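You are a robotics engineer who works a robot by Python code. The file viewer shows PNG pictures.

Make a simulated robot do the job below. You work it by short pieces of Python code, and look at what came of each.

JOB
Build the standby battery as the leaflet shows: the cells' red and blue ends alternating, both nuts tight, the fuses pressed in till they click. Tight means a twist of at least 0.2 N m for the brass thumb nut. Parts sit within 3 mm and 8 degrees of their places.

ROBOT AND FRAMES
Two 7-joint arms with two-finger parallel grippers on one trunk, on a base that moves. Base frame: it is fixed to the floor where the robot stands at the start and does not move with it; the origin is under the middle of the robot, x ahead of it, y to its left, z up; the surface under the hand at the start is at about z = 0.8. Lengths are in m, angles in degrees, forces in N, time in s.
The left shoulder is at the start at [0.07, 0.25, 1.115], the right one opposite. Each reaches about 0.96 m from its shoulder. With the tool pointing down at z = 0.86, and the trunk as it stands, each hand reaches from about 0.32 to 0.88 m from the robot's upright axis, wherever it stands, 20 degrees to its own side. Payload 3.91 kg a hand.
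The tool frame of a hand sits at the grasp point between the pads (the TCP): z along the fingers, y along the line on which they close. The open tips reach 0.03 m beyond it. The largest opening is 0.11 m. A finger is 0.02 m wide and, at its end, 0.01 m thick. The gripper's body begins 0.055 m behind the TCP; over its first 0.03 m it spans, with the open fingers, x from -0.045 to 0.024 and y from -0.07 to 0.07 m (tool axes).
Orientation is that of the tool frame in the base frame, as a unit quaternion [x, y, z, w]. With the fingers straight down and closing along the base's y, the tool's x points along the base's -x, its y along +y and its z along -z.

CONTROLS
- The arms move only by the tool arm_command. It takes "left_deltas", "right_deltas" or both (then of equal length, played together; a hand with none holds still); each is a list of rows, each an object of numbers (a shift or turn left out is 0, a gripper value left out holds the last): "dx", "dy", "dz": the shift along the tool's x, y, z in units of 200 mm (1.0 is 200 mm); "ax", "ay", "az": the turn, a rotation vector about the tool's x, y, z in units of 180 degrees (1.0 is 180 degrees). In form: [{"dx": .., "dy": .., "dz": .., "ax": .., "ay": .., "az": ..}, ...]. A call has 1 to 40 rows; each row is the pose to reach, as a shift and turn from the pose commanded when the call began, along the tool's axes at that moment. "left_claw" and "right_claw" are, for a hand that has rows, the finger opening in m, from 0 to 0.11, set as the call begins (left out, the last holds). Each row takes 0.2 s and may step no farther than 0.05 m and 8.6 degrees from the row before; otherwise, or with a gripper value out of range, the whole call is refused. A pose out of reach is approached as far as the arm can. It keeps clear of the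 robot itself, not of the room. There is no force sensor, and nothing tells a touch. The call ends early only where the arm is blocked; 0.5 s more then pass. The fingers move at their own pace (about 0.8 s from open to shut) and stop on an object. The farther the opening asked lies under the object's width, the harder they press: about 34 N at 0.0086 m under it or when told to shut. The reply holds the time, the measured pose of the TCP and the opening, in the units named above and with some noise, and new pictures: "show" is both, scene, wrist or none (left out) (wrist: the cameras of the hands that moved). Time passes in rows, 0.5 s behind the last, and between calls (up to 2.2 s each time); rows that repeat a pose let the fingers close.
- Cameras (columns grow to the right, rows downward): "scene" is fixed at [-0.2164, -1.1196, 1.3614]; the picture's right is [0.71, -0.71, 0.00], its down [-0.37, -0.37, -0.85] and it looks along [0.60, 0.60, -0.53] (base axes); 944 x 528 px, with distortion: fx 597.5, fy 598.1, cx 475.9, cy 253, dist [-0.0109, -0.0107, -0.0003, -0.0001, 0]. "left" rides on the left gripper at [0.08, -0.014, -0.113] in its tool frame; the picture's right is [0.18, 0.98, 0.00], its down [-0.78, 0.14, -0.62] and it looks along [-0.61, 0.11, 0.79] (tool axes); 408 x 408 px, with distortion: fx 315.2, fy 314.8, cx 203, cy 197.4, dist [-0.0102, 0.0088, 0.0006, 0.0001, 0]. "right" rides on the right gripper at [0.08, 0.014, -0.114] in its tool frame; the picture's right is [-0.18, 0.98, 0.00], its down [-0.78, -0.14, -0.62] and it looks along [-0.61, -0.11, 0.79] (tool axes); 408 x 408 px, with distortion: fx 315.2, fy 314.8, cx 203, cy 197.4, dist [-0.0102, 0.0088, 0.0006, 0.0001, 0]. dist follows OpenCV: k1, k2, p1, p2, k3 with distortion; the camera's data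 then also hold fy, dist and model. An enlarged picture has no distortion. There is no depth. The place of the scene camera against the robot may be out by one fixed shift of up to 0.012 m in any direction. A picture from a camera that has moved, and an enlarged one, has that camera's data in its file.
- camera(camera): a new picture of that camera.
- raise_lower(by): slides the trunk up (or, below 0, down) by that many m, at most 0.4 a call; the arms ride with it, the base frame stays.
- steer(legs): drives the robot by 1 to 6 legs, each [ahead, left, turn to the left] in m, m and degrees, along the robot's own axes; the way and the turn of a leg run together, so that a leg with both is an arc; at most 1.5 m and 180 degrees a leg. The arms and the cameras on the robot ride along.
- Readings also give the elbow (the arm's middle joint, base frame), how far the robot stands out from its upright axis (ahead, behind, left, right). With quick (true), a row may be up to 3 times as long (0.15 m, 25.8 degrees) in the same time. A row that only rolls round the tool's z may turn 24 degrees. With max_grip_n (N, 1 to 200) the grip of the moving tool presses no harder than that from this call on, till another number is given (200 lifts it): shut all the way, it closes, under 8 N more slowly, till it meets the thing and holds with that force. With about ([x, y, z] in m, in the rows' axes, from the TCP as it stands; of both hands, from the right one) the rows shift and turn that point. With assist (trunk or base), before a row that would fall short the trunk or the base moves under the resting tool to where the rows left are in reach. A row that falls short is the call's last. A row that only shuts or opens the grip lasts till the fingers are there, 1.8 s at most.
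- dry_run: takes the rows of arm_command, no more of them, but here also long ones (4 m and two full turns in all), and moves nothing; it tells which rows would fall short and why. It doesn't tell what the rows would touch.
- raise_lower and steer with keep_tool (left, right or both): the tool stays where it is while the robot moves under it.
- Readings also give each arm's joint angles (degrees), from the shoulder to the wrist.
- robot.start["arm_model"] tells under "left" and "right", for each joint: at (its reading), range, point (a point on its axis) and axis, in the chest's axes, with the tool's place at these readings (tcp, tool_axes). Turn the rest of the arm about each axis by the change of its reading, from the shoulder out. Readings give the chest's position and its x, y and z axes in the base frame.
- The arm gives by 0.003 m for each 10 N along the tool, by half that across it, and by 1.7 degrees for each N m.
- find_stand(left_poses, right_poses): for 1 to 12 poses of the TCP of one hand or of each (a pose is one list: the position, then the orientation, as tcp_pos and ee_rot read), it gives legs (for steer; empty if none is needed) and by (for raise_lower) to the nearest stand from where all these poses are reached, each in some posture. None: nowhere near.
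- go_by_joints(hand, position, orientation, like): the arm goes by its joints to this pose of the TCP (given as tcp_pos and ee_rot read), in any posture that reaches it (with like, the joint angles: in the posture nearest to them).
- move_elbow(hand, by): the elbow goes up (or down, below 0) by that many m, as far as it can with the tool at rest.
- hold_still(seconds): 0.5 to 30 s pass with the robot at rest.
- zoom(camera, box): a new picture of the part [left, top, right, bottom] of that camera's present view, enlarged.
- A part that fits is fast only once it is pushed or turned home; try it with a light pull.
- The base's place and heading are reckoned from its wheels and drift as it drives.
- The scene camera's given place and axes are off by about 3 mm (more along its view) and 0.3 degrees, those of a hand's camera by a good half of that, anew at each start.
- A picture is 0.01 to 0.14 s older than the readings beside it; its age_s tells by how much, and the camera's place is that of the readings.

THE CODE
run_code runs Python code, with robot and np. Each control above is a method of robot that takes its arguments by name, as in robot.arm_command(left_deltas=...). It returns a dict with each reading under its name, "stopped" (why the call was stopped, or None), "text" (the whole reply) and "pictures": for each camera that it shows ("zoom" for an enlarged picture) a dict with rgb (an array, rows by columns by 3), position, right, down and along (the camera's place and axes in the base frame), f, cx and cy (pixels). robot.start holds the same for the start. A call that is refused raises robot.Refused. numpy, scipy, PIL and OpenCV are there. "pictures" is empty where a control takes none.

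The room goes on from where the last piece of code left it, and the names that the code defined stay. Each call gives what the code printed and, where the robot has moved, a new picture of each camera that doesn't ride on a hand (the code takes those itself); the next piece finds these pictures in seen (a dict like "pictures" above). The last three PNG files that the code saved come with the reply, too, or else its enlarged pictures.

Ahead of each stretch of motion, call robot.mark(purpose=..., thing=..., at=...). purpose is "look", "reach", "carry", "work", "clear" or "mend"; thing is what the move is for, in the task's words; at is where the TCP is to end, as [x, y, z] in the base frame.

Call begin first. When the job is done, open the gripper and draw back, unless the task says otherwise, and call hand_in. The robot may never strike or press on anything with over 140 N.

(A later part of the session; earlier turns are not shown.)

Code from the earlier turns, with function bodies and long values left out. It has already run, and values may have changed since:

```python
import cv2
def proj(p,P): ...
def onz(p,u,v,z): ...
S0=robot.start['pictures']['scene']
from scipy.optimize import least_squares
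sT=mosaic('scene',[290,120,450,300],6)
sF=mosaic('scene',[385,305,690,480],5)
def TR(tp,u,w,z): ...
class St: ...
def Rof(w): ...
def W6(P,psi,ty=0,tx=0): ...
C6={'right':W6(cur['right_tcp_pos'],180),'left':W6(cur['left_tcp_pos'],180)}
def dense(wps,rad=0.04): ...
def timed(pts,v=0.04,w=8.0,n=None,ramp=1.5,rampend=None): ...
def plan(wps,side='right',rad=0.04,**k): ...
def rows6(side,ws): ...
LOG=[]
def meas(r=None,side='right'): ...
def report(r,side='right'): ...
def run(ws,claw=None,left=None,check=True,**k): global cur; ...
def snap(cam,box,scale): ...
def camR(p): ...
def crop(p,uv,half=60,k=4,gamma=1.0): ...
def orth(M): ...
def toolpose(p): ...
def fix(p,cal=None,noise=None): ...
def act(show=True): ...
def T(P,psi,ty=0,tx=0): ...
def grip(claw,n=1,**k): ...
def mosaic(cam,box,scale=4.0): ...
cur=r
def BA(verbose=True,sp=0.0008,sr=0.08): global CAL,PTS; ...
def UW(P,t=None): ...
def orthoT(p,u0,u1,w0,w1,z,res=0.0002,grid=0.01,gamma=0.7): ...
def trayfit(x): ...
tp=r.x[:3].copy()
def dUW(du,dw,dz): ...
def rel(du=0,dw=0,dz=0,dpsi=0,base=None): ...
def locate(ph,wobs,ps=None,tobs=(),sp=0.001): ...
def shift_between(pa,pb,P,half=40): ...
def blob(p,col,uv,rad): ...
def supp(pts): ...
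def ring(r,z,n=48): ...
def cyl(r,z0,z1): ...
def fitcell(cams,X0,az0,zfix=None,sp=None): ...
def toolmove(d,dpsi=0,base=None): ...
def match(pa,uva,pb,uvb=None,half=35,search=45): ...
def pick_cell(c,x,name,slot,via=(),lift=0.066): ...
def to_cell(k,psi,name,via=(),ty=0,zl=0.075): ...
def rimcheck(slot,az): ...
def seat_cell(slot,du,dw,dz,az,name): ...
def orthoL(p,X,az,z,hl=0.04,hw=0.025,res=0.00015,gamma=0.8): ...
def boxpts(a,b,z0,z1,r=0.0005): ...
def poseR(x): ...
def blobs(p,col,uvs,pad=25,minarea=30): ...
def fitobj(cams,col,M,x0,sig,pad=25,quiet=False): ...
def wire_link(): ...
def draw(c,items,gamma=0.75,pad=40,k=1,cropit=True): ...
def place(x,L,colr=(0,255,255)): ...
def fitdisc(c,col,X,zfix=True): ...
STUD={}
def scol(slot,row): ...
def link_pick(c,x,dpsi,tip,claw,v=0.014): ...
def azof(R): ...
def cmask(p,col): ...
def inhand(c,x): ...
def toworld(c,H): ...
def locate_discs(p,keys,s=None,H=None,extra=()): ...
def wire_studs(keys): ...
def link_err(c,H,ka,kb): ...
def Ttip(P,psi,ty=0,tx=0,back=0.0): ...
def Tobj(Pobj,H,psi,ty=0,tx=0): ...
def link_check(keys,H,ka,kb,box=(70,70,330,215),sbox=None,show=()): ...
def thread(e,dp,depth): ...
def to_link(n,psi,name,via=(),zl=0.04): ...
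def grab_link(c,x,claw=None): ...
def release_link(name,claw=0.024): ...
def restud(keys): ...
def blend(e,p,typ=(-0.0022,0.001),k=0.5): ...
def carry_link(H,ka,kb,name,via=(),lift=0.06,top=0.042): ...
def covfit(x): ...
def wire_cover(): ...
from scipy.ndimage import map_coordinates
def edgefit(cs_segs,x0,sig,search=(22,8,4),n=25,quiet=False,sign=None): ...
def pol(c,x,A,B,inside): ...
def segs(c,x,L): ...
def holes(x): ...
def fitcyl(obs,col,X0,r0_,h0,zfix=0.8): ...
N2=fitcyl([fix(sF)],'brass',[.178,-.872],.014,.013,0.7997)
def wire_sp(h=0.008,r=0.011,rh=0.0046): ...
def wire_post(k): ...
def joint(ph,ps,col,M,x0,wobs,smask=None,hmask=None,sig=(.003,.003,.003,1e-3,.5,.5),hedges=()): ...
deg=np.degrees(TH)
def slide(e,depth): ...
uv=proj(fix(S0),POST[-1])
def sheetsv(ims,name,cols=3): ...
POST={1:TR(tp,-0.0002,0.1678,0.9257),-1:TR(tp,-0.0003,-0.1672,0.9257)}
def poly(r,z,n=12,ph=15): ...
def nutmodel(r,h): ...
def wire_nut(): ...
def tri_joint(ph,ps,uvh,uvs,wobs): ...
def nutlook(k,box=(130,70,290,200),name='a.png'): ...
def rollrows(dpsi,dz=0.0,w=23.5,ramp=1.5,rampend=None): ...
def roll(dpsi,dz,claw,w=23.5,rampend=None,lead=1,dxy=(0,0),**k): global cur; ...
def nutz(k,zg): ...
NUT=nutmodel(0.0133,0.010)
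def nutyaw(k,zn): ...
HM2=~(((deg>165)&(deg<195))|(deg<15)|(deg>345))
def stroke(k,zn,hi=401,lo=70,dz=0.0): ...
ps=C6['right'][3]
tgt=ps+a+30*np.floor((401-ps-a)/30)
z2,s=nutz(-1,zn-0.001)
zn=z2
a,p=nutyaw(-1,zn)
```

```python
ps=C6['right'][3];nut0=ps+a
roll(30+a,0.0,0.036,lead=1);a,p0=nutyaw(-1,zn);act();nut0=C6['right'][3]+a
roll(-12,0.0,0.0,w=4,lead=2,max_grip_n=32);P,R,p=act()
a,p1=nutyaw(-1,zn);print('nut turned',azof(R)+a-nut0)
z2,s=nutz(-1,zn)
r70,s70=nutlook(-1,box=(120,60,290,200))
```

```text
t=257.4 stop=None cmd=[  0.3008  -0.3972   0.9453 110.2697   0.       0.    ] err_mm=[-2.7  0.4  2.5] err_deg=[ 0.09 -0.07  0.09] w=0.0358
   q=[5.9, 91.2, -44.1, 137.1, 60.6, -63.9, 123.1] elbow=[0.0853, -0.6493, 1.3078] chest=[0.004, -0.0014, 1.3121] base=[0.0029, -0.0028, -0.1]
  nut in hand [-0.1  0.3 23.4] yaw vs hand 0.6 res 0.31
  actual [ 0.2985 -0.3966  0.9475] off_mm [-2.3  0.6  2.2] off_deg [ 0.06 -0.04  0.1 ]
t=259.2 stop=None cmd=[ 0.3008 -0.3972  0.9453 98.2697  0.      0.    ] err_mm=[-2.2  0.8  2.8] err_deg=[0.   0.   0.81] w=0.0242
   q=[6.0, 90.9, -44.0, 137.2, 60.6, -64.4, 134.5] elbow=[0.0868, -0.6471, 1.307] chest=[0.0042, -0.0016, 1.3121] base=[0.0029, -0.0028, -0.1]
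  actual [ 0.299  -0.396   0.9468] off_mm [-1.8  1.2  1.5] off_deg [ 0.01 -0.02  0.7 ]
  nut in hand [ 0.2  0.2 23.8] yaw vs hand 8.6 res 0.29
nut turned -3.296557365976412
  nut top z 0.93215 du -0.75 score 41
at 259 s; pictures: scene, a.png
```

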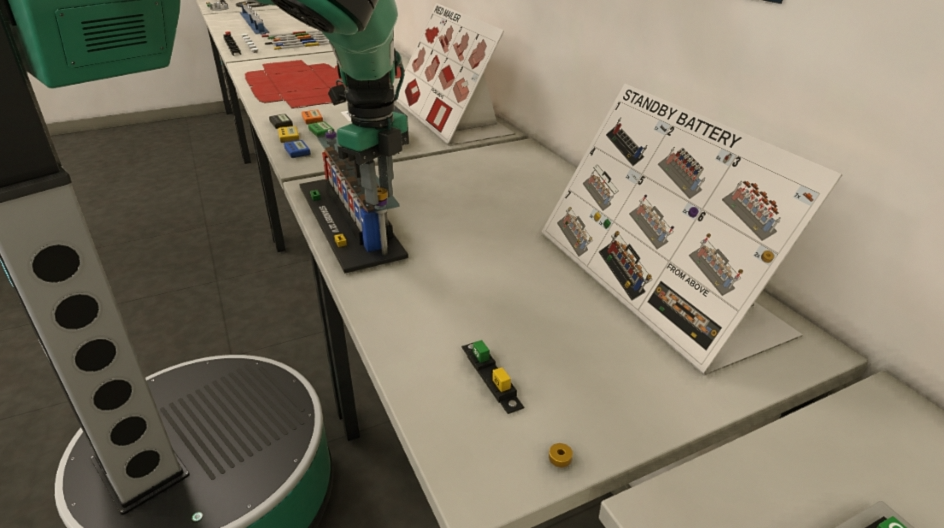

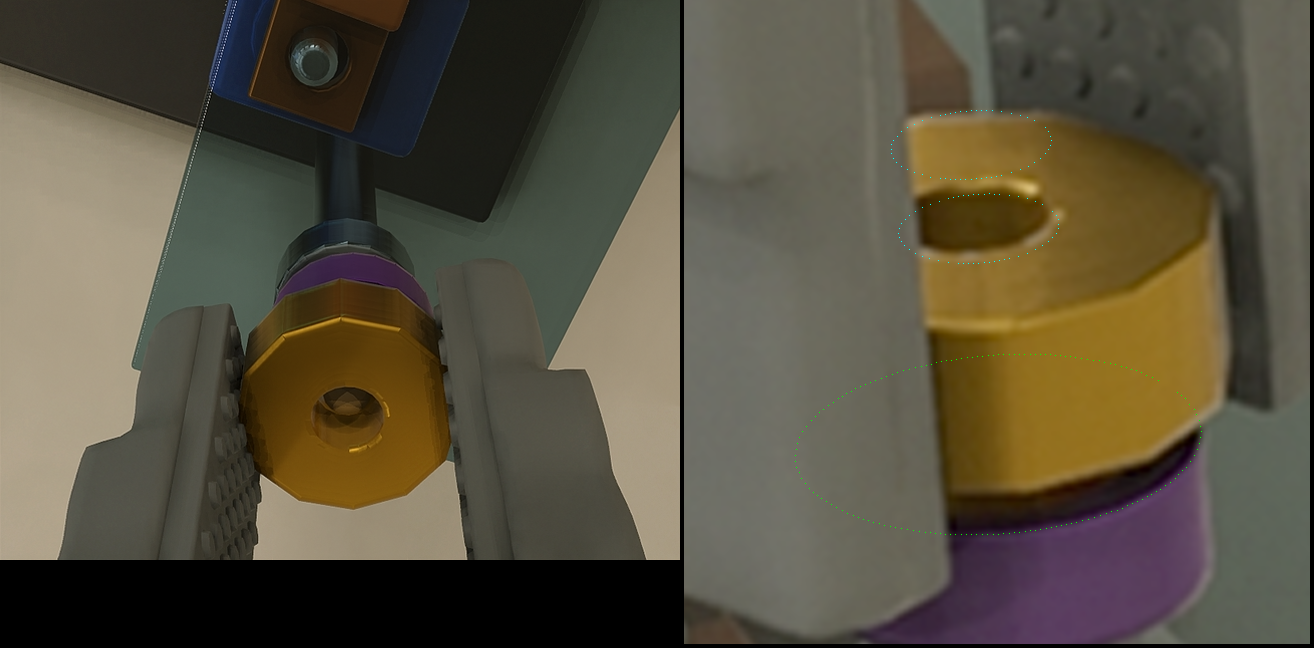

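```python
robot.mark(purpose='clear',thing='first nut',at=[POST[-1][0],POST[-1][1],0.985]);run([rel(0,0,0.0)],claw=0.042,check=False)
cF=fix(sF);xn=min((fitobj([cF],'brass',NUT,[N2[0],N2[1],0.8027,a0,0,0],[.003,.003,1e-4,6,1e-3,1e-3]) for a0 in(5,20)),key=lambda x:np.abs(supp(proj(cF,x[:3]+NUT@poseR(x).T))-supp(blobs(cF,'brass',proj(cF,x[:3]+NUT),20))).mean())
psi=xn[3]%30+210;print(xn,psi)
OFF=np.array([-0.002,0.001,0.003])
robot.mark(purpose='reach',thing='second nut',at=[xn[0],xn[1],0.832])
run(plan([rel(0,0,0.036),T([xn[0]+0.01,xn[1]+0.04,0.945],psi-10),T([xn[0],xn[1],0.872],psi)],rad=[0.012,0.06],rampend=2.5));act()
r71=snap('right',[150,60,252,162],4);c=fix(r71)
xn=fitobj([c],'brass',NUT,xn,[.003,.003,.0005,10,1e-3,1e-3]);print(c['R'].T@(xn[:3]-c['P']))
def wire_nut(): return [poly(.0133,0),poly(.0133,.01),ring(.0043,.01)]
s71=snap('scene',[290,115,447,280],6)
sheetsv([draw(c,place(xn,wire_nut()),k=2,pad=20),((s71['rgb'][:,:760]/255.)**0.7*255).astype(np.uint8)],'a.png',2)
print(shift_between(sT,s71,TR(tp,-.06,-.1,.82),35),shift_between(sT,s71,TR(tp,-.06,.1,.82),35))
```

```text
t=260.0 stop=None cmd=[ 0.3008 -0.3972  0.9453 98.2697  0.      0.    ] err_mm=[-2.6  2.2  2.5] err_deg=[ 0.07  0.09 -0.08] w=0.042
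   q=[6.0, 90.8, -44.0, 137.2, 60.6, -64.5, 135.4] elbow=[0.0855, -0.6506, 1.3087] chest=[0.004, -0.0013, 1.3121] base=[0.0029, -0.0028, -0.1]
  fit brass [ 0.1757 -0.8761  0.8027 -0.3596 -0.      0.    ] med res [0.69] >2px [2]
  fit brass [ 0.1757 -0.8761  0.8027 28.3233 -0.     -0.    ] med res [0.59] >2px [2]
[ 0.1757 -0.8761  0.8027 -0.3596 -0.      0.    ] 239.64036964267703
t=264.6 stop=None cmd=[  0.1777  -0.8771   0.869  239.6404   0.       0.    ] err_mm=[-1.1  0.1  1.3] err_deg=[-0.01  0.26  0.2 ] w=0.042
   q=[39.2, 96.0, -103.7, 61.4, 139.0, -41.5, -118.3] elbow=[0.0522, -0.6485, 1.3332] chest=[0.0021, -0.0022, 1.316] base=[0.0029, -0.0028, -0.1]
  actual [ 0.1751 -0.8759  0.8709] off_mm [-2.6  1.2  1.9] off_deg [0.06 0.25 0.  ]
  fit brass [ 0.1748 -0.8775  0.8037 -1.9553 -0.      0.    ] med res [1.1] >2px [12]
[ 0.0014 -0.0008  0.0673]
(array([-0.95,  0.41], dtype=float32), 0.99) (array([-0.66,  0.32], dtype=float32), 0.98)
at 265 s; pictures: scene, a.png
```

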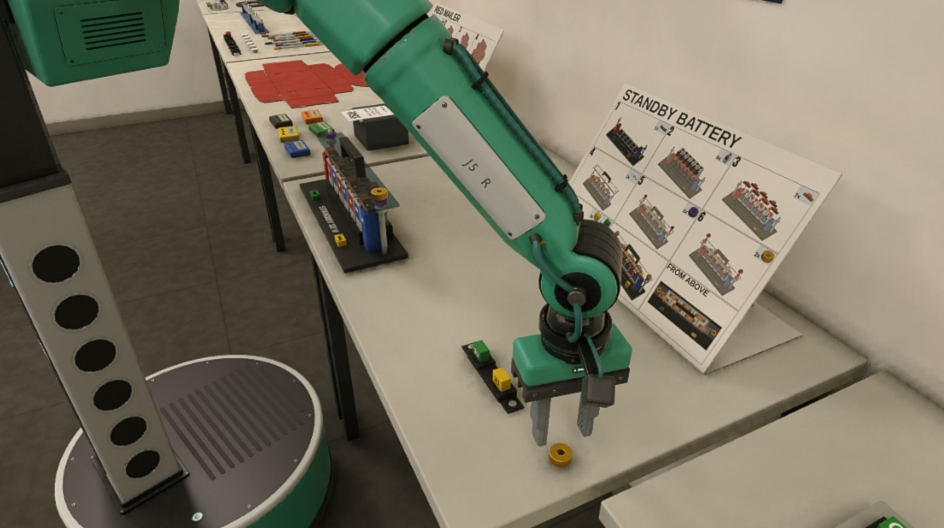

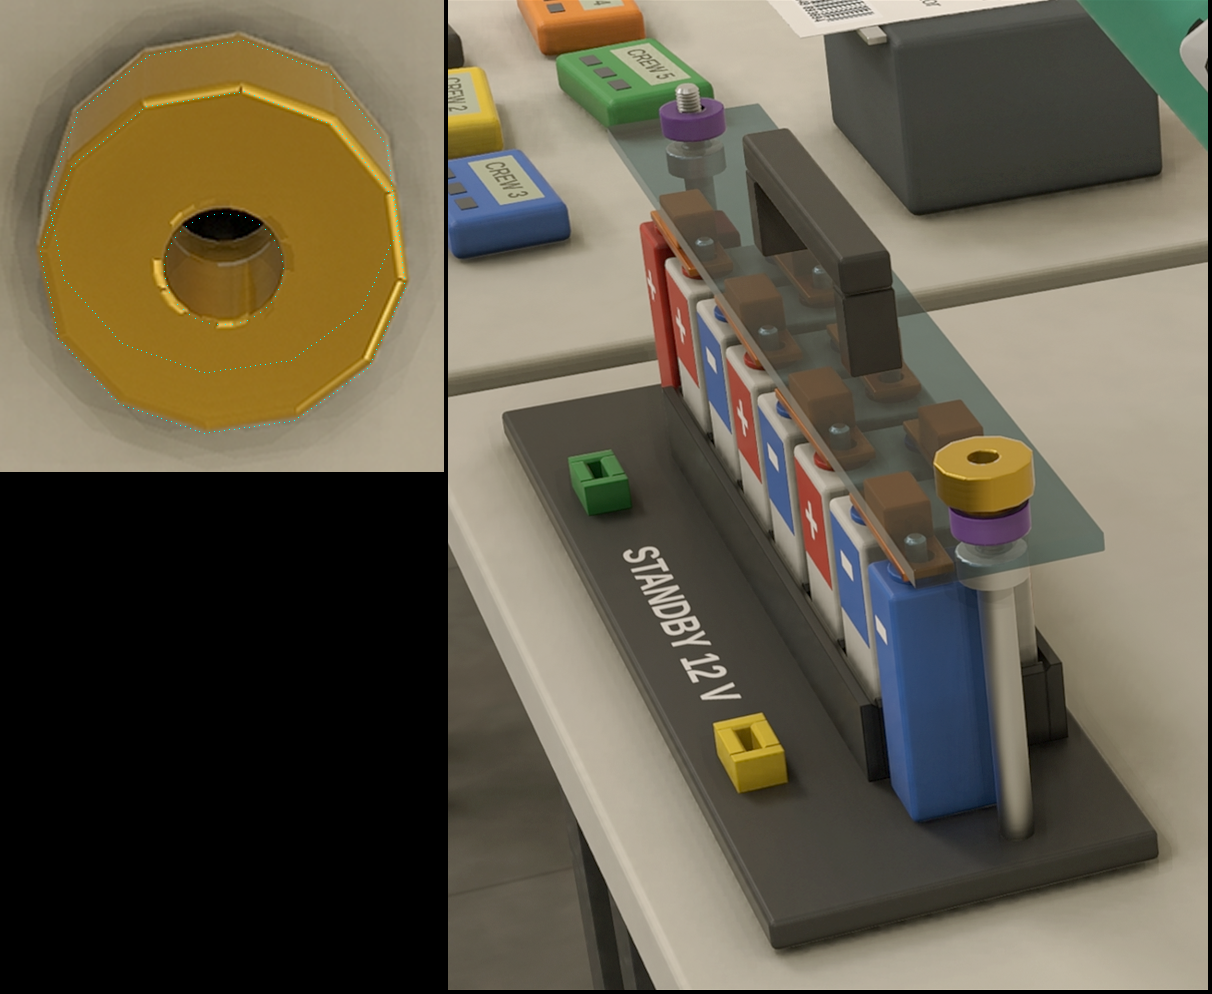

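```python
xn=fitobj([c],'brass',NUT,xn,[.003,.003,.002,10,1e-3,1e-3])
d=xn[:3]-c['P'];b=C6['right'];dps=(xn[3]-azof(c['R'])+15)%30-15;print(d,dps)
if xn[2]>0.8037: d=(onz(c,*proj(c,xn[:3]),0.8035)-c['P']);print(d)
run(plan([b+[d[0],d[1],-0.008,dps,0,0],b+[d[0],d[1],d[2]+0.0285,dps,0,0]],v=0.014,rad=0.006));act()
grip(0.0,max_grip_n=16);assert 0.023<cur['right_width']<0.028
r72=snap('right',[150,85,252,187],4);c=fix(r72)
x=fitobj([c],'brass',NUT,np.r_[c['P'][:2],0.8030,xn[3],0,0],[.003,.003,.0006,3,1e-3,1e-3]);HN=inhand(c,x);print(HN[0])
OFF=np.array([-0.002,0.001,0.0032]);psi=425;g=Tobj(POST[1]+[0,0,0.0075],HN,psi)
robot.mark(purpose='carry',thing='second nut',at=[POST[1][0],POST[1][1],0.956])
run(plan([rel(0,0,0.06,5),Tobj(TR(tp,0.055,-0.25,0.958),HN,325),Tobj(TR(tp,0.045,0.03,0.968),HN,395),Tobj(POST[1]+[0,0,0.036],HN,psi),g],rad=[0.05,0.1,0.06,0.012],rampend=3));act()
uv=proj(fix(S0),POST[1]);r73=snap('right',[90,30,340,200],4);s73=snap('scene',[uv[0]-78,uv[1]-43,uv[0]+79,uv[1]+44],6)
c=fix(r73);x=toworld(c,HN)
sheetsv([draw(c,place(x,wire_nut())+wire_post(1)+wire_studs([(0,-1),(1,1),(1,-1)]),cropit=False),crop(s73,proj(fix(s73),x[:3]),70,5,.7)],'a.png',2)
print(proj(fix(s73),x[:3]+[0,0,.01]))
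```

```text
fit brass [ 0.1739 -0.8785  0.8062 -1.0545 -0.      0.    ] med res [0.23] >2px [5]
[-0.0012 -0.0026 -0.0647] -0.69857884729592
[-0.0004 -0.0017 -0.0674]
t=265.9 stop=None cmd=[  0.1773  -0.8788   0.8301 238.9418   0.       0.    ] err_mm=[-2.1  0.9  2.6] err_deg=[0.13 0.47 0.24] w=0.042
   q=[37.2, 90.6, -107.3, 55.9, 147.2, -39.4, -122.9] elbow=[0.0747, -0.6498, 1.3003] chest=[0.0023, -0.0024, 1.316] base=[0.0029, -0.0028, -0.1]
  actual [ 0.1752 -0.8779  0.8319] off_mm [-2.1  0.9  1.9] off_deg [0.12 0.33 0.24]
t=267.6 stop=None cmd=[  0.1773  -0.8788   0.8301 238.9418   0.       0.    ] err_mm=[-2.3  0.8  2.9] err_deg=[-0.21  0.14 -0.28] w=0.0247
   q=[37.1, 90.7, -107.2, 56.2, 147.4, -38.9, -122.7] elbow=[0.0722, -0.6489, 1.3022] chest=[0.0021, -0.0022, 1.316] base=[0.0029, -0.0028, -0.1]
  fit brass [ 0.1752 -0.8778  0.804   2.6376 -0.      0.    ] med res [1.34] >2px [10]
[-0.0003  0.0002  0.028 ]
DRY right hand would fall short: row 25, 26, 27 (row 25: joint 6, 7 at its end (1 is at the shoulder); short by 0.003 m and 17.0 degrees; another posture of the arm reaches the last pose; with assist the robot looks for a place from which the rows are in reach)
Traceback (most recent call last):
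  File "code93", line 10, in <module>
    run(plan([rel(0,0,0.06,5),Tobj(TR(tp,0.055,-0.25,0.958),HN,325),Tobj(TR(tp,0.045,0.03,0.968),HN,395),Tobj(POST[1]+[0,0,0.036],HN,psi),g],rad=[0.05,0.1,0.06,0.012],rampend=3));act()
    ~~~^^^^^^^^^^^^^^^^^^^^^^^^^^^^^^^^^^^^^^^^^^^^^^^^^^^^^^^^^^^^^^^^^^^^^^^^^^^^^^^^^^^^^^^^^^^^^^^^^^^^^^^^^^^^^^^^^^^^^^^^^^^^^^^^^^^^^^^^^^^^^^^^^^^^^^^^^^^^^^^^^^^^^^^^^^^
  File "code12", line 40, in run
    if 'every row is in reach' not in d['text']: print('DRY',d['text']);raise RuntimeError('dry')
                                                                        ^^^^^^^^^^^^^^^^^^^^^^^^^
RuntimeError: dry
at 268 s; pictures: scene, 981_zoom.png
```

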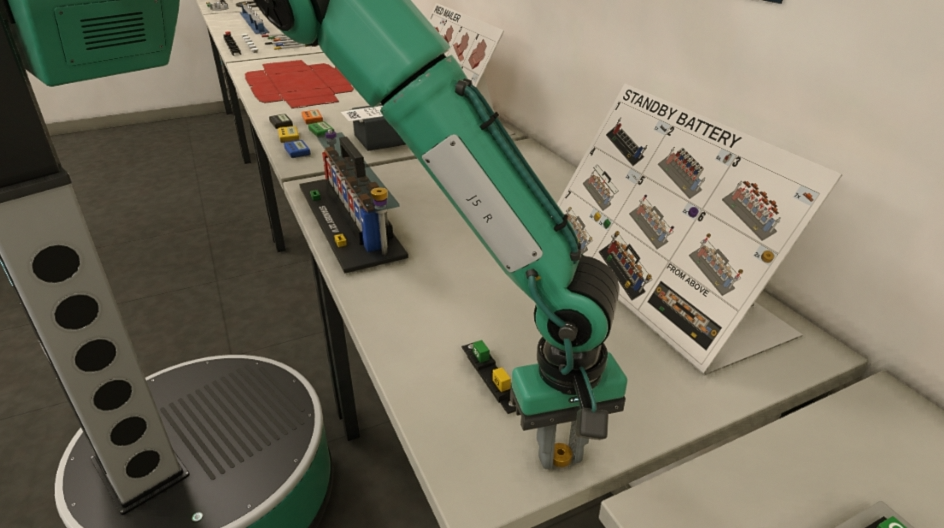

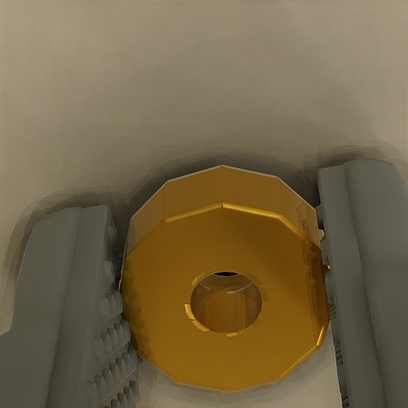

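```python
def dry(ws):
    out=[]
    d=robot.dry_run(right_deltas=rows6('right',np.array(ws)[:40]))
    print(len(ws),d['text'][:700]);return d
for psi,p1,p2 in((415,320,388),(410,315,385),(400,310,375)):
    g=Tobj(POST[1]+[0,0,0.0075],HN,psi)
    ws=plan([rel(0,0,0.06,5),Tobj(TR(tp,0.055,-0.25,0.958),HN,p1),Tobj(TR(tp,0.045,0.03,0.968),HN,p2),Tobj(POST[1]+[0,0,0.036],HN,psi),g],rad=[0.05,0.1,0.06,0.012],rampend=3)
    print(psi);d=dry(ws)
print(d.keys())
```

```text
415
27 every row is in reach
410
27 every row is in reach
400
26 every row is in reach
dict_keys(['stopped', 'text', 'every row is in reach', 'pictures'])
at 268 s; pictures: scene
```

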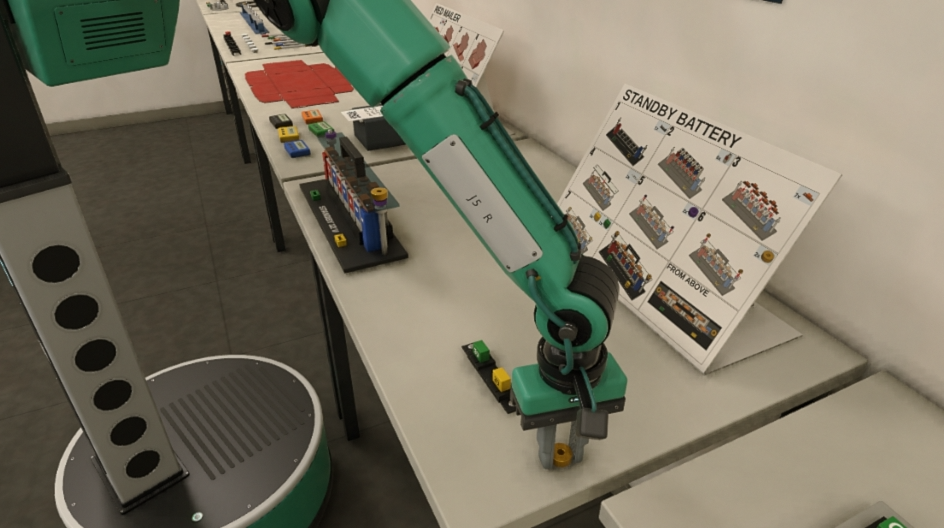

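```python
psi=415
g=Tobj(POST[1]+[0,0,0.0075],HN,psi)
ws=plan([rel(0,0,0.06,5),Tobj(TR(tp,0.055,-0.25,0.958),HN,320),Tobj(TR(tp,0.045,0.03,0.968),HN,388),Tobj(POST[1]+[0,0,0.036],HN,psi),g],rad=[0.05,0.1,0.06,0.012],rampend=3)
robot.mark(purpose='carry',thing='second brass nut to the left post',at=list(map(float,g[:3])))
run(ws)
P,R,_=act()
uv=proj(fix(S0),POST[1]);print(uv)
ph=snap('right',[110,40,330,260],4);ps=snap('scene',[uv[0]-78,uv[1]-43,uv[0]+79,uv[1]+44],6)
c=fix(ph);x=toworld(c,HN);print(x)
top=x[:3]+[0,0,0.01]
print(proj(c,top),proj(fix(ps),top),proj(c,STUD[0,-1]))
sheetsv([ph['rgb'],ps['rgb']],'a.png',2)
```

```text
t=274.1 stop=None cmd=[  0.4138  -0.0824   0.958  415.       0.       0.    ] err_mm=[-1.3 -1.2  1.4] err_deg=[ 0.15 -0.05 -0.13] w=0.0247
   q=[58.2, 33.0, -83.1, 122.1, 61.5, -94.4, -148.5] elbow=[0.3625, -0.4512, 1.1309] chest=[0.0055, 0.0001, 1.3111] base=[0.0029, -0.0028, -0.1]
  actual [ 0.4107 -0.0831  0.9598] off_mm [-3.1 -0.7  1.8] off_deg [ 0.03 -0.06 -0.4 ]
[329.9322 129.5221]
[  0.4107  -0.0834   0.9318 178.4952  -0.0484   0.1312]
[387.2744 483.9274] [461.2205 214.9614] [380.3967 498.5487]
at 274 s; pictures: scene, a.png
```

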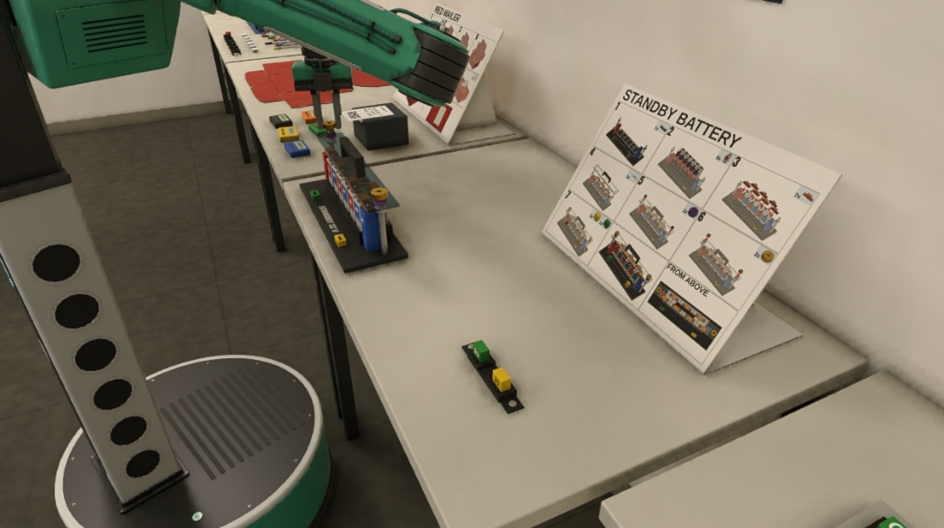

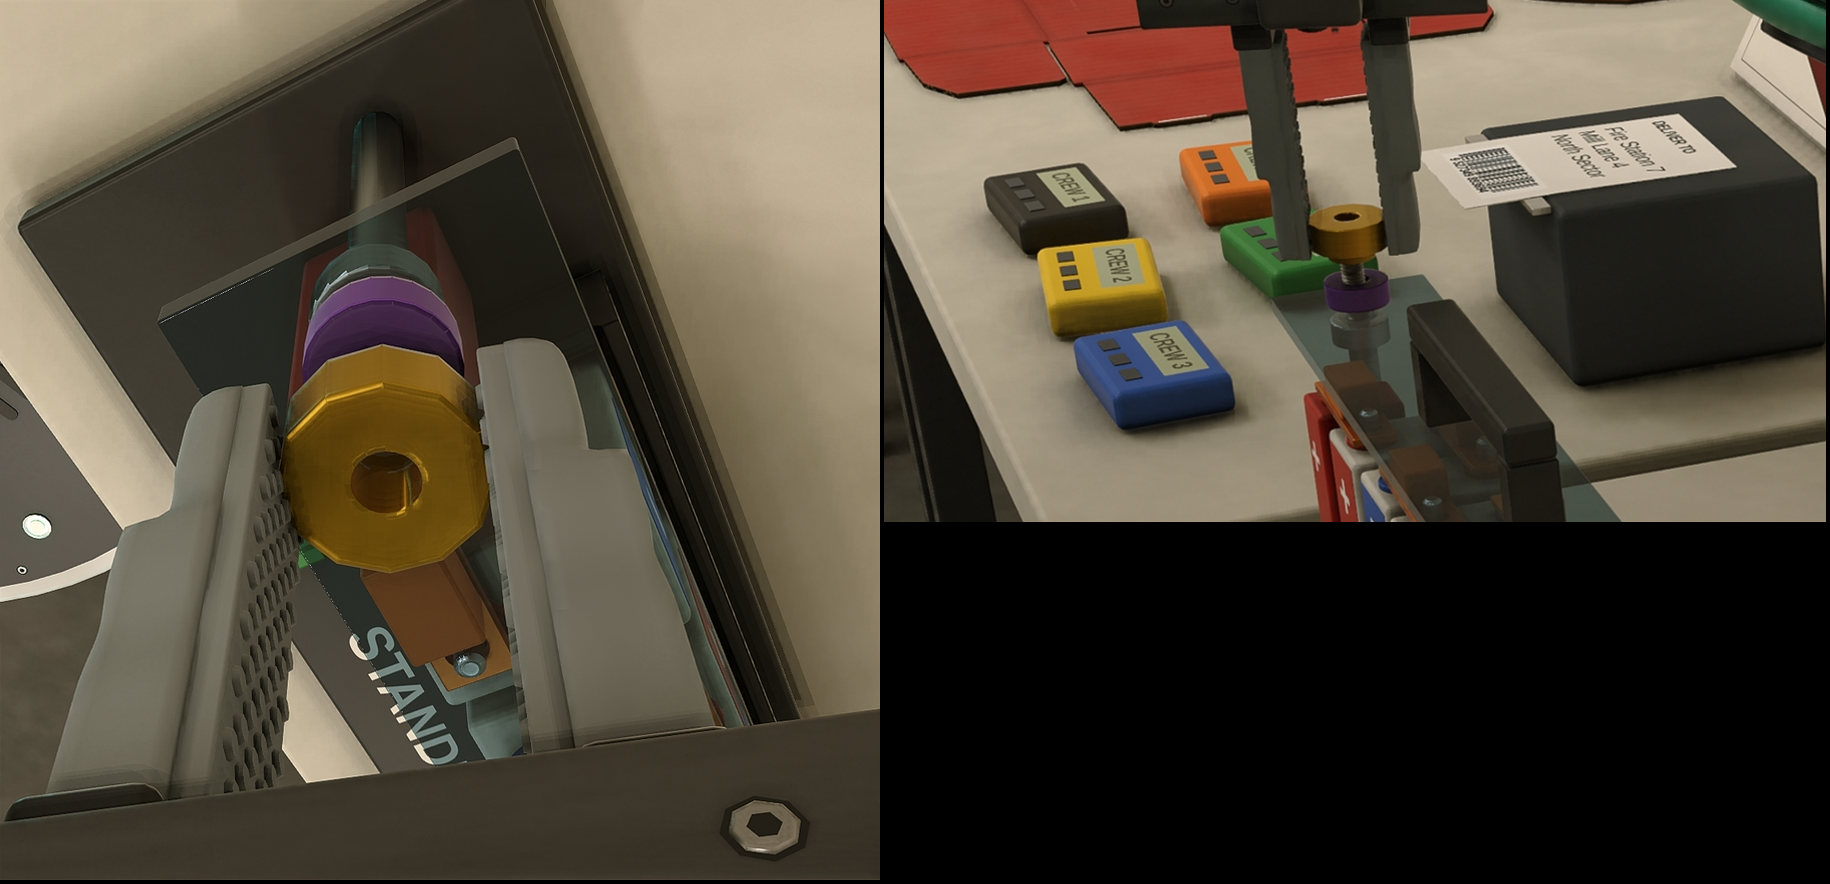

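```python
for k in [(0,-1),(1,-1),(2,-1)]: print(k,proj(fix(ph),STUD[k]),proj(fix(ps),STUD[k]))
```

```text
(0, -1) [380.3967 498.5487] [456.8726 369.5998]
(1, -1) [473.8864 670.3147] [483.9592 411.1831]
(2, -1) [556.1036 807.1566] [516.2124 453.4772]
at 274 s; pictures: none, as the robot has not moved
```

```python
sheetsv([crop(ph,(386,483),55,6),crop(ph,(470,664),55,6),crop(ps,(466,250),82,4,0.7),crop(ps,(484,411),41,8,0.7)],'a.png',2)
```

```text
at 274 s; pictures: a.png
```

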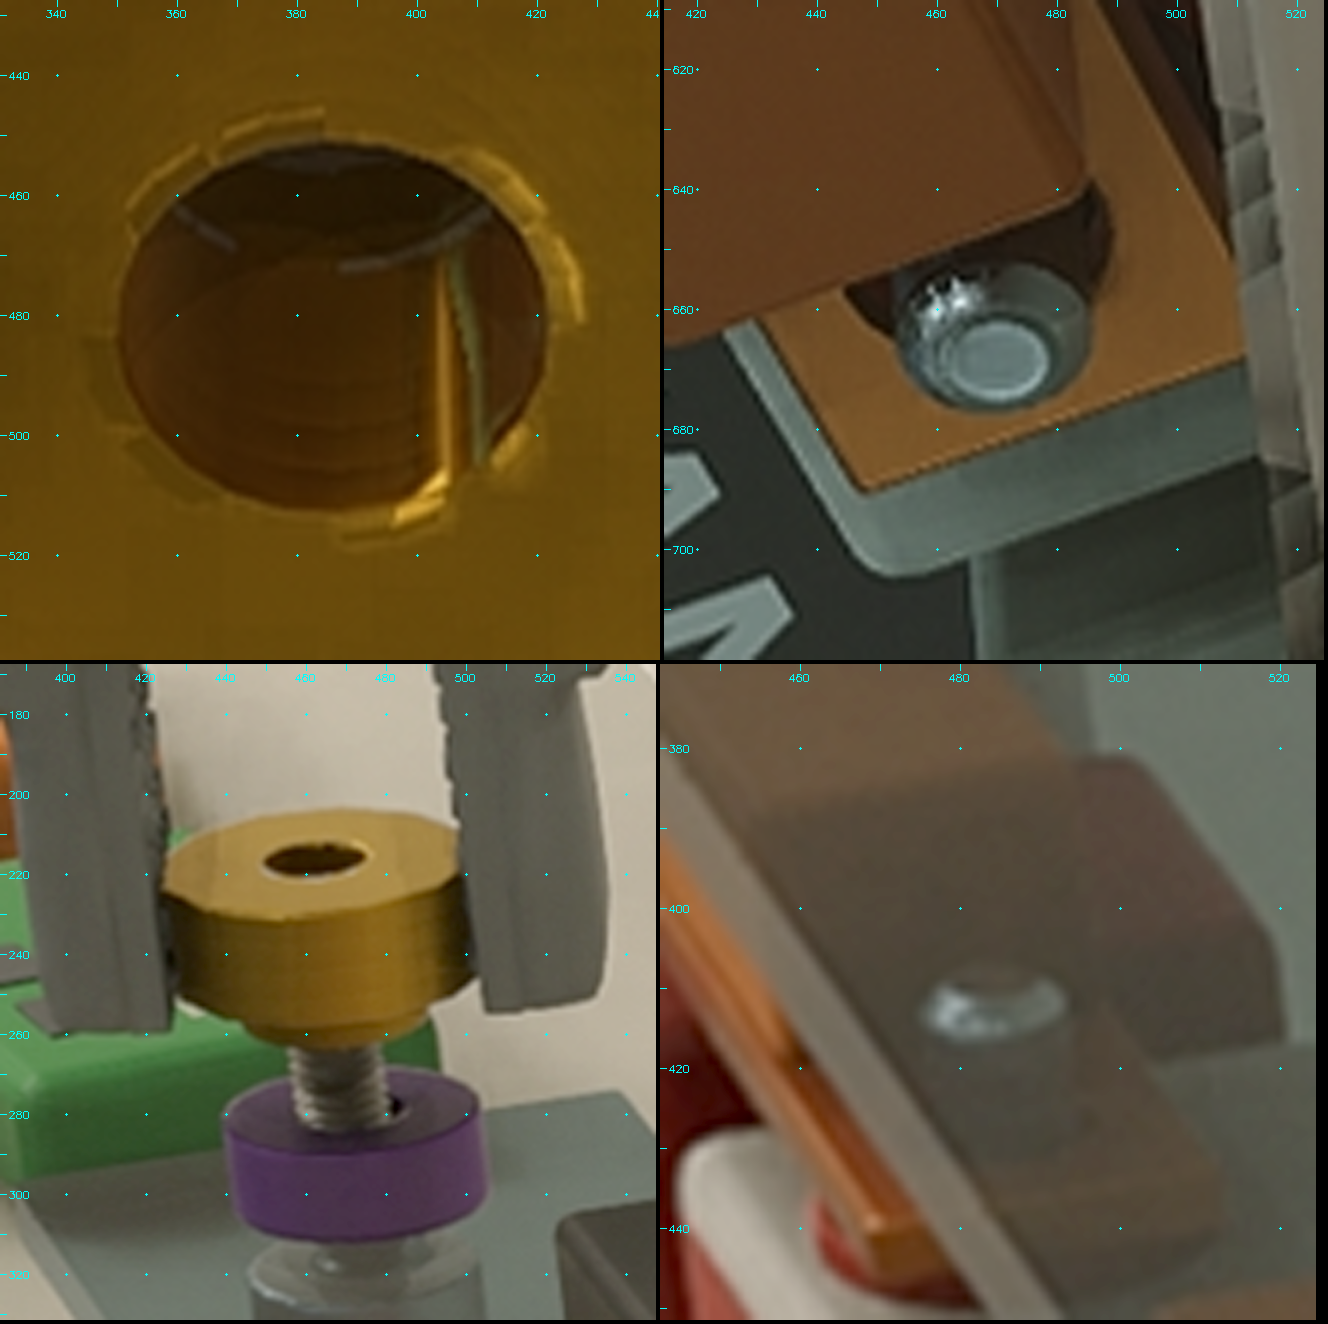

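```python
c,X=tri_joint(ph,ps,np.array([386,482.0]),np.array([462.2,216.5]),[(STUD[1,-1],np.array([470,668.5]))])
e=np.array(UW(X))-np.array(UW(POST[1]));print(e*1000,X)
e2=blend(e,ph)
cs=fix(ps)
P0=POST[1]*[1,1,0]
it=wire_post(1)+[(X+ring(.0043,0),(0,255,255)),(P0+ring(.003,0.9185),(0,255,0)),(P0+ring(.011,0.9185),(255,255,0))]
it2=it+[(P0+ring(.005,0.811),(0,255,0))]
sheetsv([draw(cs,it,k=5,pad=25),draw(c,it2,k=2,pad=25)],'a.png',2)
```

```text
noise [ 0.3 -0.6  0.3] off [-2.9 -1.3  2. ] res [-0.2  0.   0.3 -0. ] [ 0.4 -0. ] in hand [-0.0004 -0.      0.0187]
[-0.2549 -2.4896 15.6468] [ 0.4107 -0.084   0.9413]
  corr [-0.19 -3.68 15.65]
at 274 s; pictures: a.png
```

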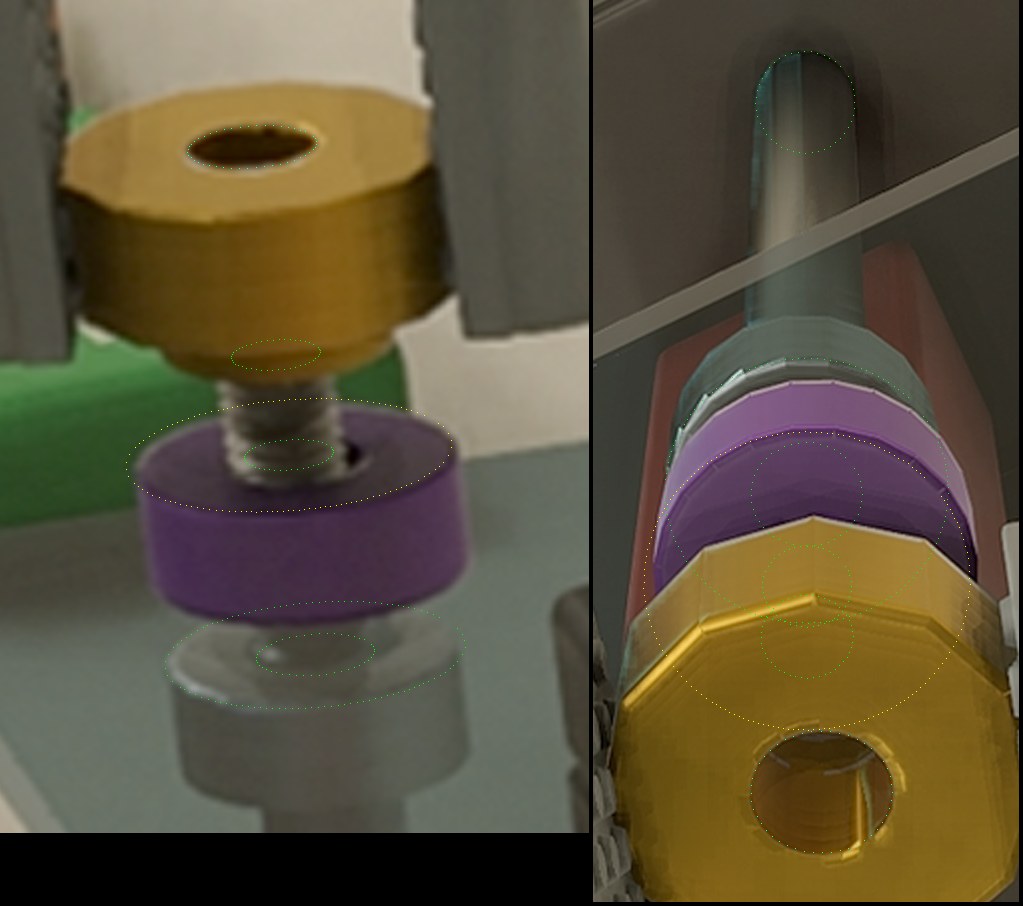

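```python
g=rel(0.0002,0.0029,-0.0013)
robot.mark(purpose='carry',thing='second brass nut onto the left stud',at=list(map(float,g[:3])))
run(plan([g],v=0.003))
def look2():
    uv=proj(fix(S0),POST[1]);ph=snap('right',[110,40,330,260],4);ps=snap('scene',[uv[0]-78,uv[1]-43,uv[0]+79,uv[1]+44],6);return ph,ps
ph0,ps0=ph,ps
ph,ps=look2()
sheetsv([crop(ph,(386,483),55,6),crop(ph,(470,664),55,6),crop(ps,(466,250),82,4,0.7),crop(ps,(484,411),41,8,0.7)],'a.png',2)
```

```text
t=275.2 stop=None cmd=[  0.415   -0.0797   0.9567 415.       0.       0.    ] err_mm=[-2.8  0.9  1.7] err_deg=[ 0.15 -0.05 -0.13] w=0.0247
   q=[58.3, 32.4, -83.2, 121.6, 61.5, -94.5, -148.4] elbow=[0.3641, -0.4485, 1.1325] chest=[0.0055, 0.0001, 1.3111] base=[0.0029, -0.0028, -0.1]
at 275 s; pictures: scene, a.png
```

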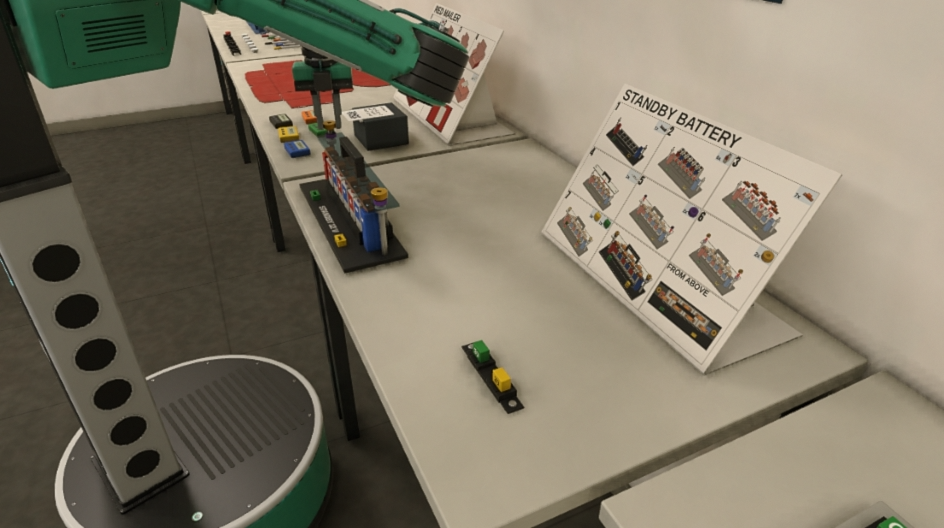

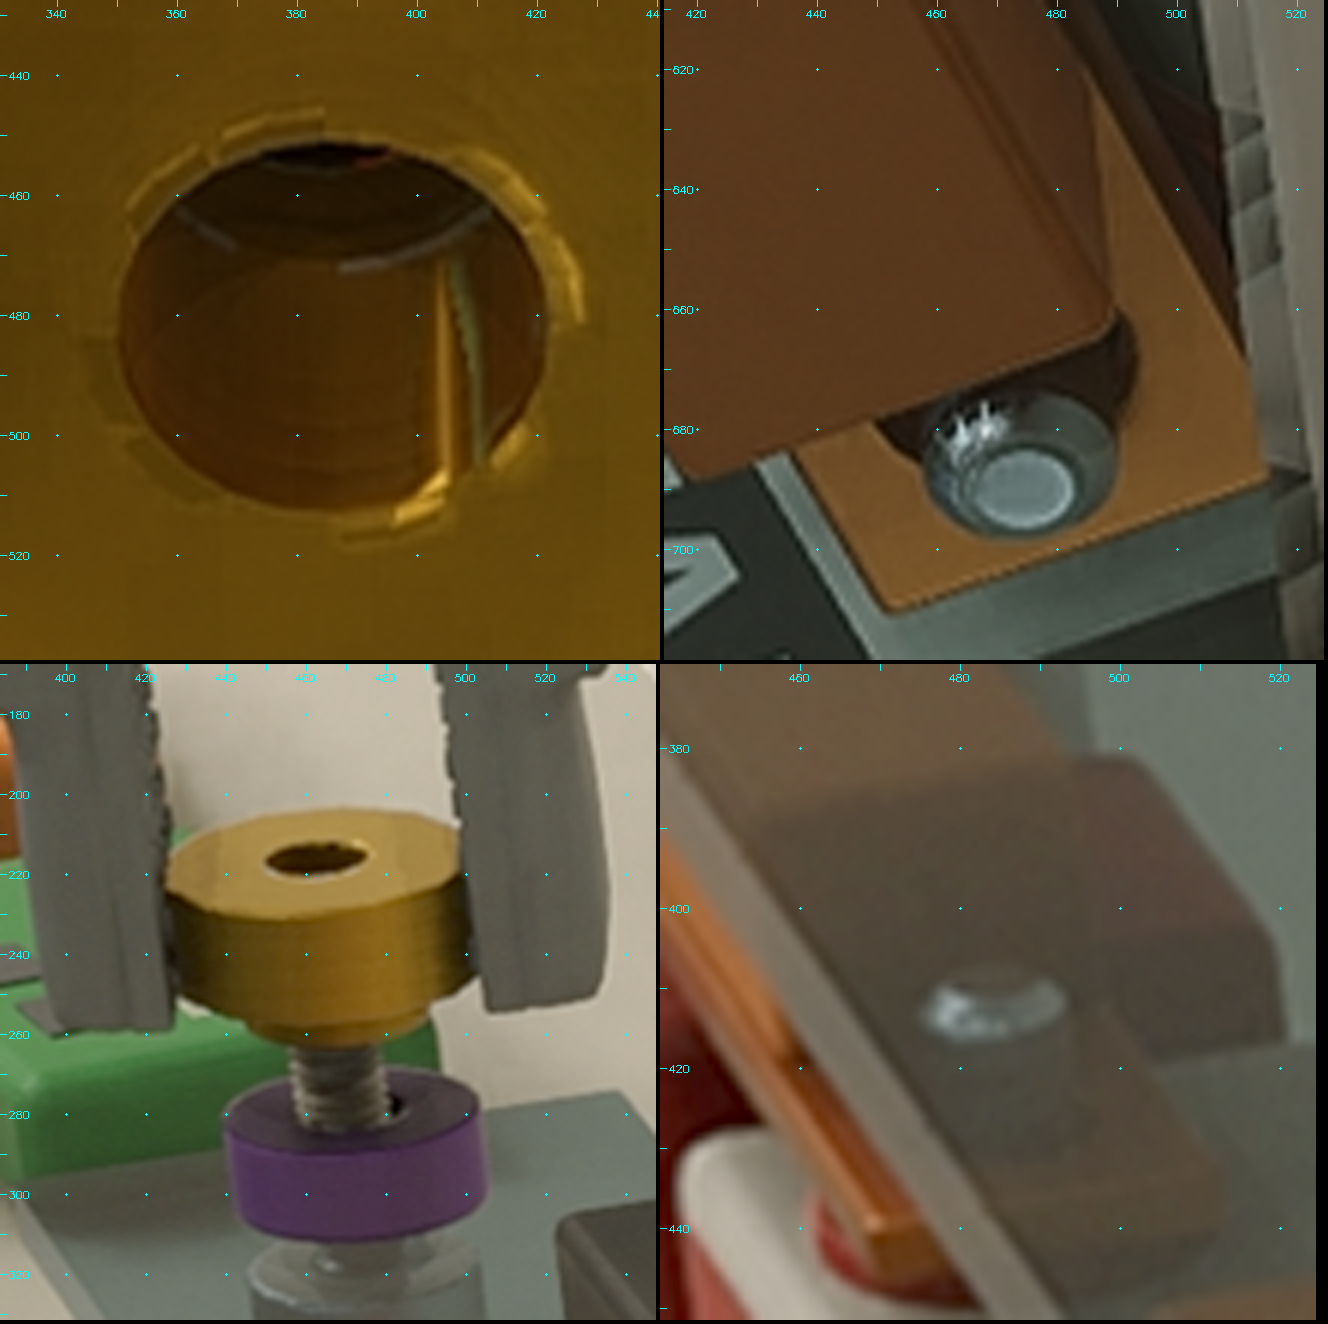

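```python
c,X=tri_joint(ph,ps,np.array([386,482.0]),np.array([462.6,216.4]),[(STUD[1,-1],np.array([474.3,689.8]))])
e=np.array(UW(X))-np.array(UW(POST[1]));print(e*1000,X)
for l in LOG[-22:]: print(l[0],np.round(l[2],4),np.round(l[3]*1000,1),np.round(l[4],2))
```

```text
noise [ 0.  -1.3  0.9] off [-2.1 -0.8  1.4] res [-0.2  0.   0.3 -0. ] [0.5 0.2] in hand [-0.0001  0.      0.0182]
[ 0.6724  1.416  14.2951] [ 0.4129 -0.0806  0.94  ]
209.0 [  0.4662  -0.4599   0.869  283.8921   0.       0.    ] [-2.2 -0.3  2.2] [0.03 0.41 0.17]
210.4 [  0.4661  -0.4617   0.8304 282.3899   0.       0.    ] [-2.4  2.3  0.7] [-0.27  0.22  0.2 ]
212.1 [  0.4661  -0.4617   0.8304 282.3899   0.       0.    ] [-1.9  2.   1.4] [-0.07 -0.09  0.2 ]
215.8 [  0.3001  -0.3986   0.9572 385.       0.       0.    ] [-2.9 -1.1  3.3] [ 0.11  0.02 -0.04]
216.8 [  0.3008  -0.3972   0.9497 385.       0.       0.    ] [-2.   0.4  5. ] [ 0.09  0.14 -0.18]
221.1 [ 0.3008 -0.3972  0.9485 70.      0.      0.    ] [-1.5 -1.   5.8] [-0.07  0.09 -0.11]
225.1 [  0.3008  -0.3972   0.9497 400.       0.       0.    ] [-2.7 -0.2  4.9] [0.14 0.29 0.13]
229.5 [ 0.3008 -0.3972  0.9485 70.      0.      0.    ] [-1.7 -2.1  2.8] [-0.29  0.22 -0.2 ]
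233.6 [  0.3008  -0.3972   0.9485 392.6461   0.       0.    ] [-2.6  1.5  3. ] [-0.14  0.08  0.09]
238.0 [ 0.3008 -0.3972  0.9474 70.      0.      0.    ] [-0.9  0.4  3. ] [0.19 0.13 0.05]
241.8 [  0.3008  -0.3972   0.9474 377.117    0.       0.    ] [-0.9  0.6  3.1] [-0.24  0.08  0.13]
246.0 [ 0.3008 -0.3972  0.9463 70.      0.      0.    ] [-0.8  0.   3.5] [-0.07  0.09 -0.2 ]
250.1 [  0.3008  -0.3972   0.9463 393.9415   0.       0.    ] [-3.2  1.   1.7] [ 0.29 -0.15  0.36]
255.7 [ 0.3008 -0.3972  0.9453 70.      0.      0.    ] [-2.7  0.7  2.6] [0.   0.   0.05]
257.4 [  0.3008  -0.3972   0.9453 110.2697   0.       0.    ] [-2.7  0.4  2.5] [ 0.09 -0.07  0.09]
259.2 [ 0.3008 -0.3972  0.9453 98.2697  0.      0.    ] [-2.2  0.8  2.8] [0.   0.   0.81]
260.0 [ 0.3008 -0.3972  0.9453 98.2697  0.      0.    ] [-2.6  2.2  2.5] [ 0.07  0.09 -0.08]
264.6 [  0.1777  -0.8771   0.869  239.6404   0.       0.    ] [-1.1  0.1  1.3] [-0.01  0.26  0.2 ]
265.9 [  0.1773  -0.8788   0.8301 238.9418   0.       0.    ] [-2.1  0.9  2.6] [0.13 0.47 0.24]
267.6 [  0.1773  -0.8788   0.8301 238.9418   0.       0.    ] [-2.3  0.8  2.9] [-0.21  0.14 -0.28]
274.1 [  0.4138  -0.0824   0.958  415.       0.       0.    ] [-1.3 -1.2  1.4] [ 0.15 -0.05 -0.13]
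275.2 [  0.415   -0.0797   0.9567 415.       0.       0.    ] [-2.8  0.9  1.7] [ 0.15 -0.05 -0.13]
at 275 s; pictures: none, as the robot has not moved
```

```python
g=rel(-0.0004,-0.0009,-0.0048)
robot.mark(purpose='carry',thing='second brass nut onto the left stud',at=list(map(float,g[:3])))
run([rel(-0.0004,-0.0009,-0.0006),rel(-0.0004,-0.0009,-0.002),rel(-0.0004,-0.0009,-0.0035),g])
z,s=nutz(1,0.9375)
p,s=nutlook(1)
```

```text
t=276.1 stop=None cmd=[  0.4143  -0.0804   0.9519 415.       0.       0.    ] err_mm=[-2.8 -0.3  4.6] err_deg=[ 0.    0.   -0.23] w=0.0247
   q=[58.0, 32.5, -83.4, 121.5, 61.1, -94.3, -148.4] elbow=[0.3651, -0.4469, 1.1281] chest=[0.0056, -0.0, 1.3111] base=[0.0029, -0.0028, -0.1]
  nut top z 0.93715 du -0.50 score 80
at 276 s; pictures: scene, a.png
```

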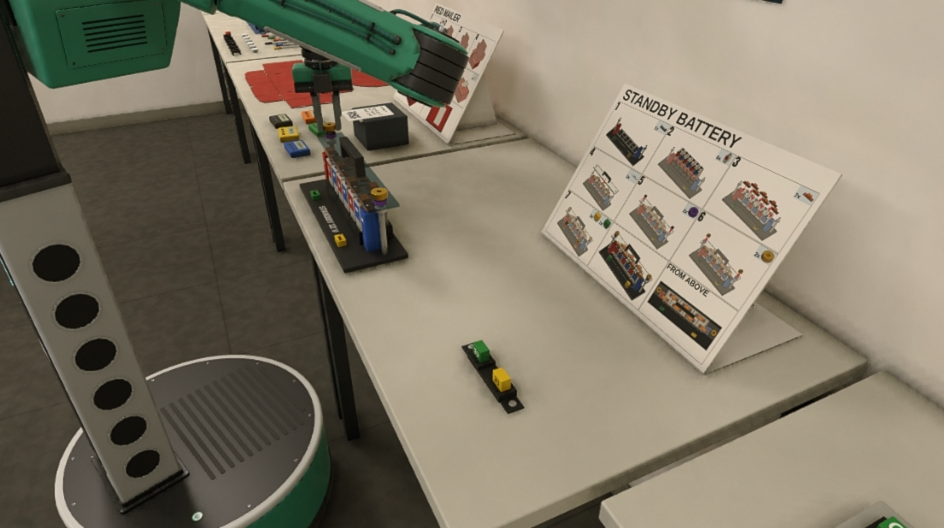

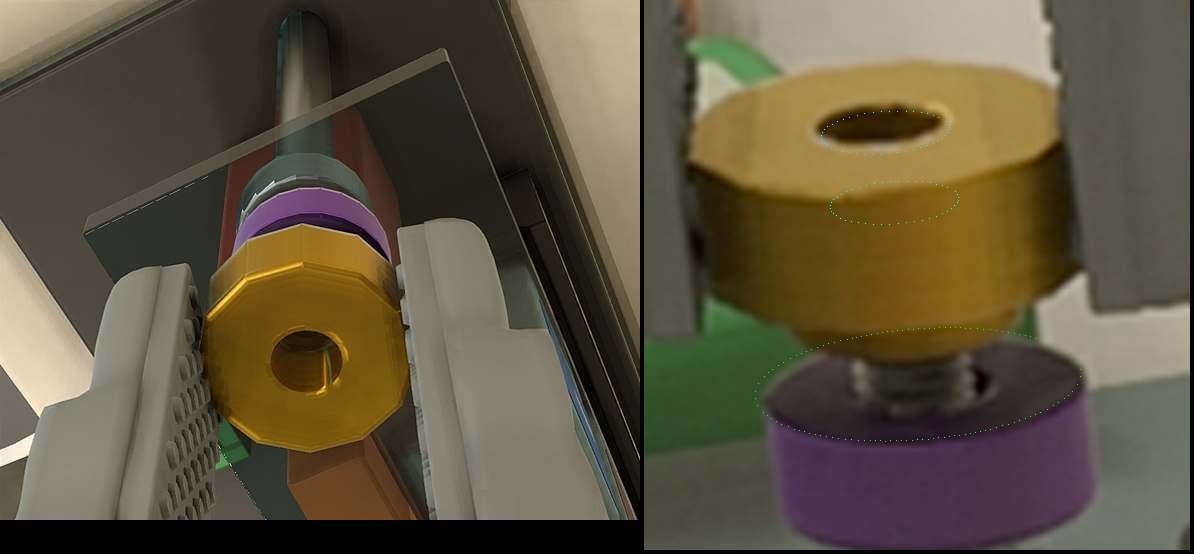

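```python
robot.mark(purpose='work',thing='screw the second brass nut down',at=list(map(float,C6['right'][:3]+[0,0,-0.0048])))
roll(102-415,-0.0012,0.0,w=18)
z,s=nutz(1,0.936)
p,s=nutlook(1)
```

```text
t=280.5 stop=None cmd=[  0.4143  -0.0804   0.9507 102.       0.       0.    ] err_mm=[-2.4  0.1  3.1] err_deg=[-0.11  0.23 -0.23] w=0.0247
   q=[43.7, 29.3, -68.2, 121.1, 53.2, -105.4, 156.9] elbow=[0.3215, -0.4302, 1.0619] chest=[0.0042, -0.0008, 1.3129] base=[0.0029, -0.0028, -0.1]
  nut top z 0.93600 du -0.75 score 36
at 280 s; pictures: scene, a.png
```

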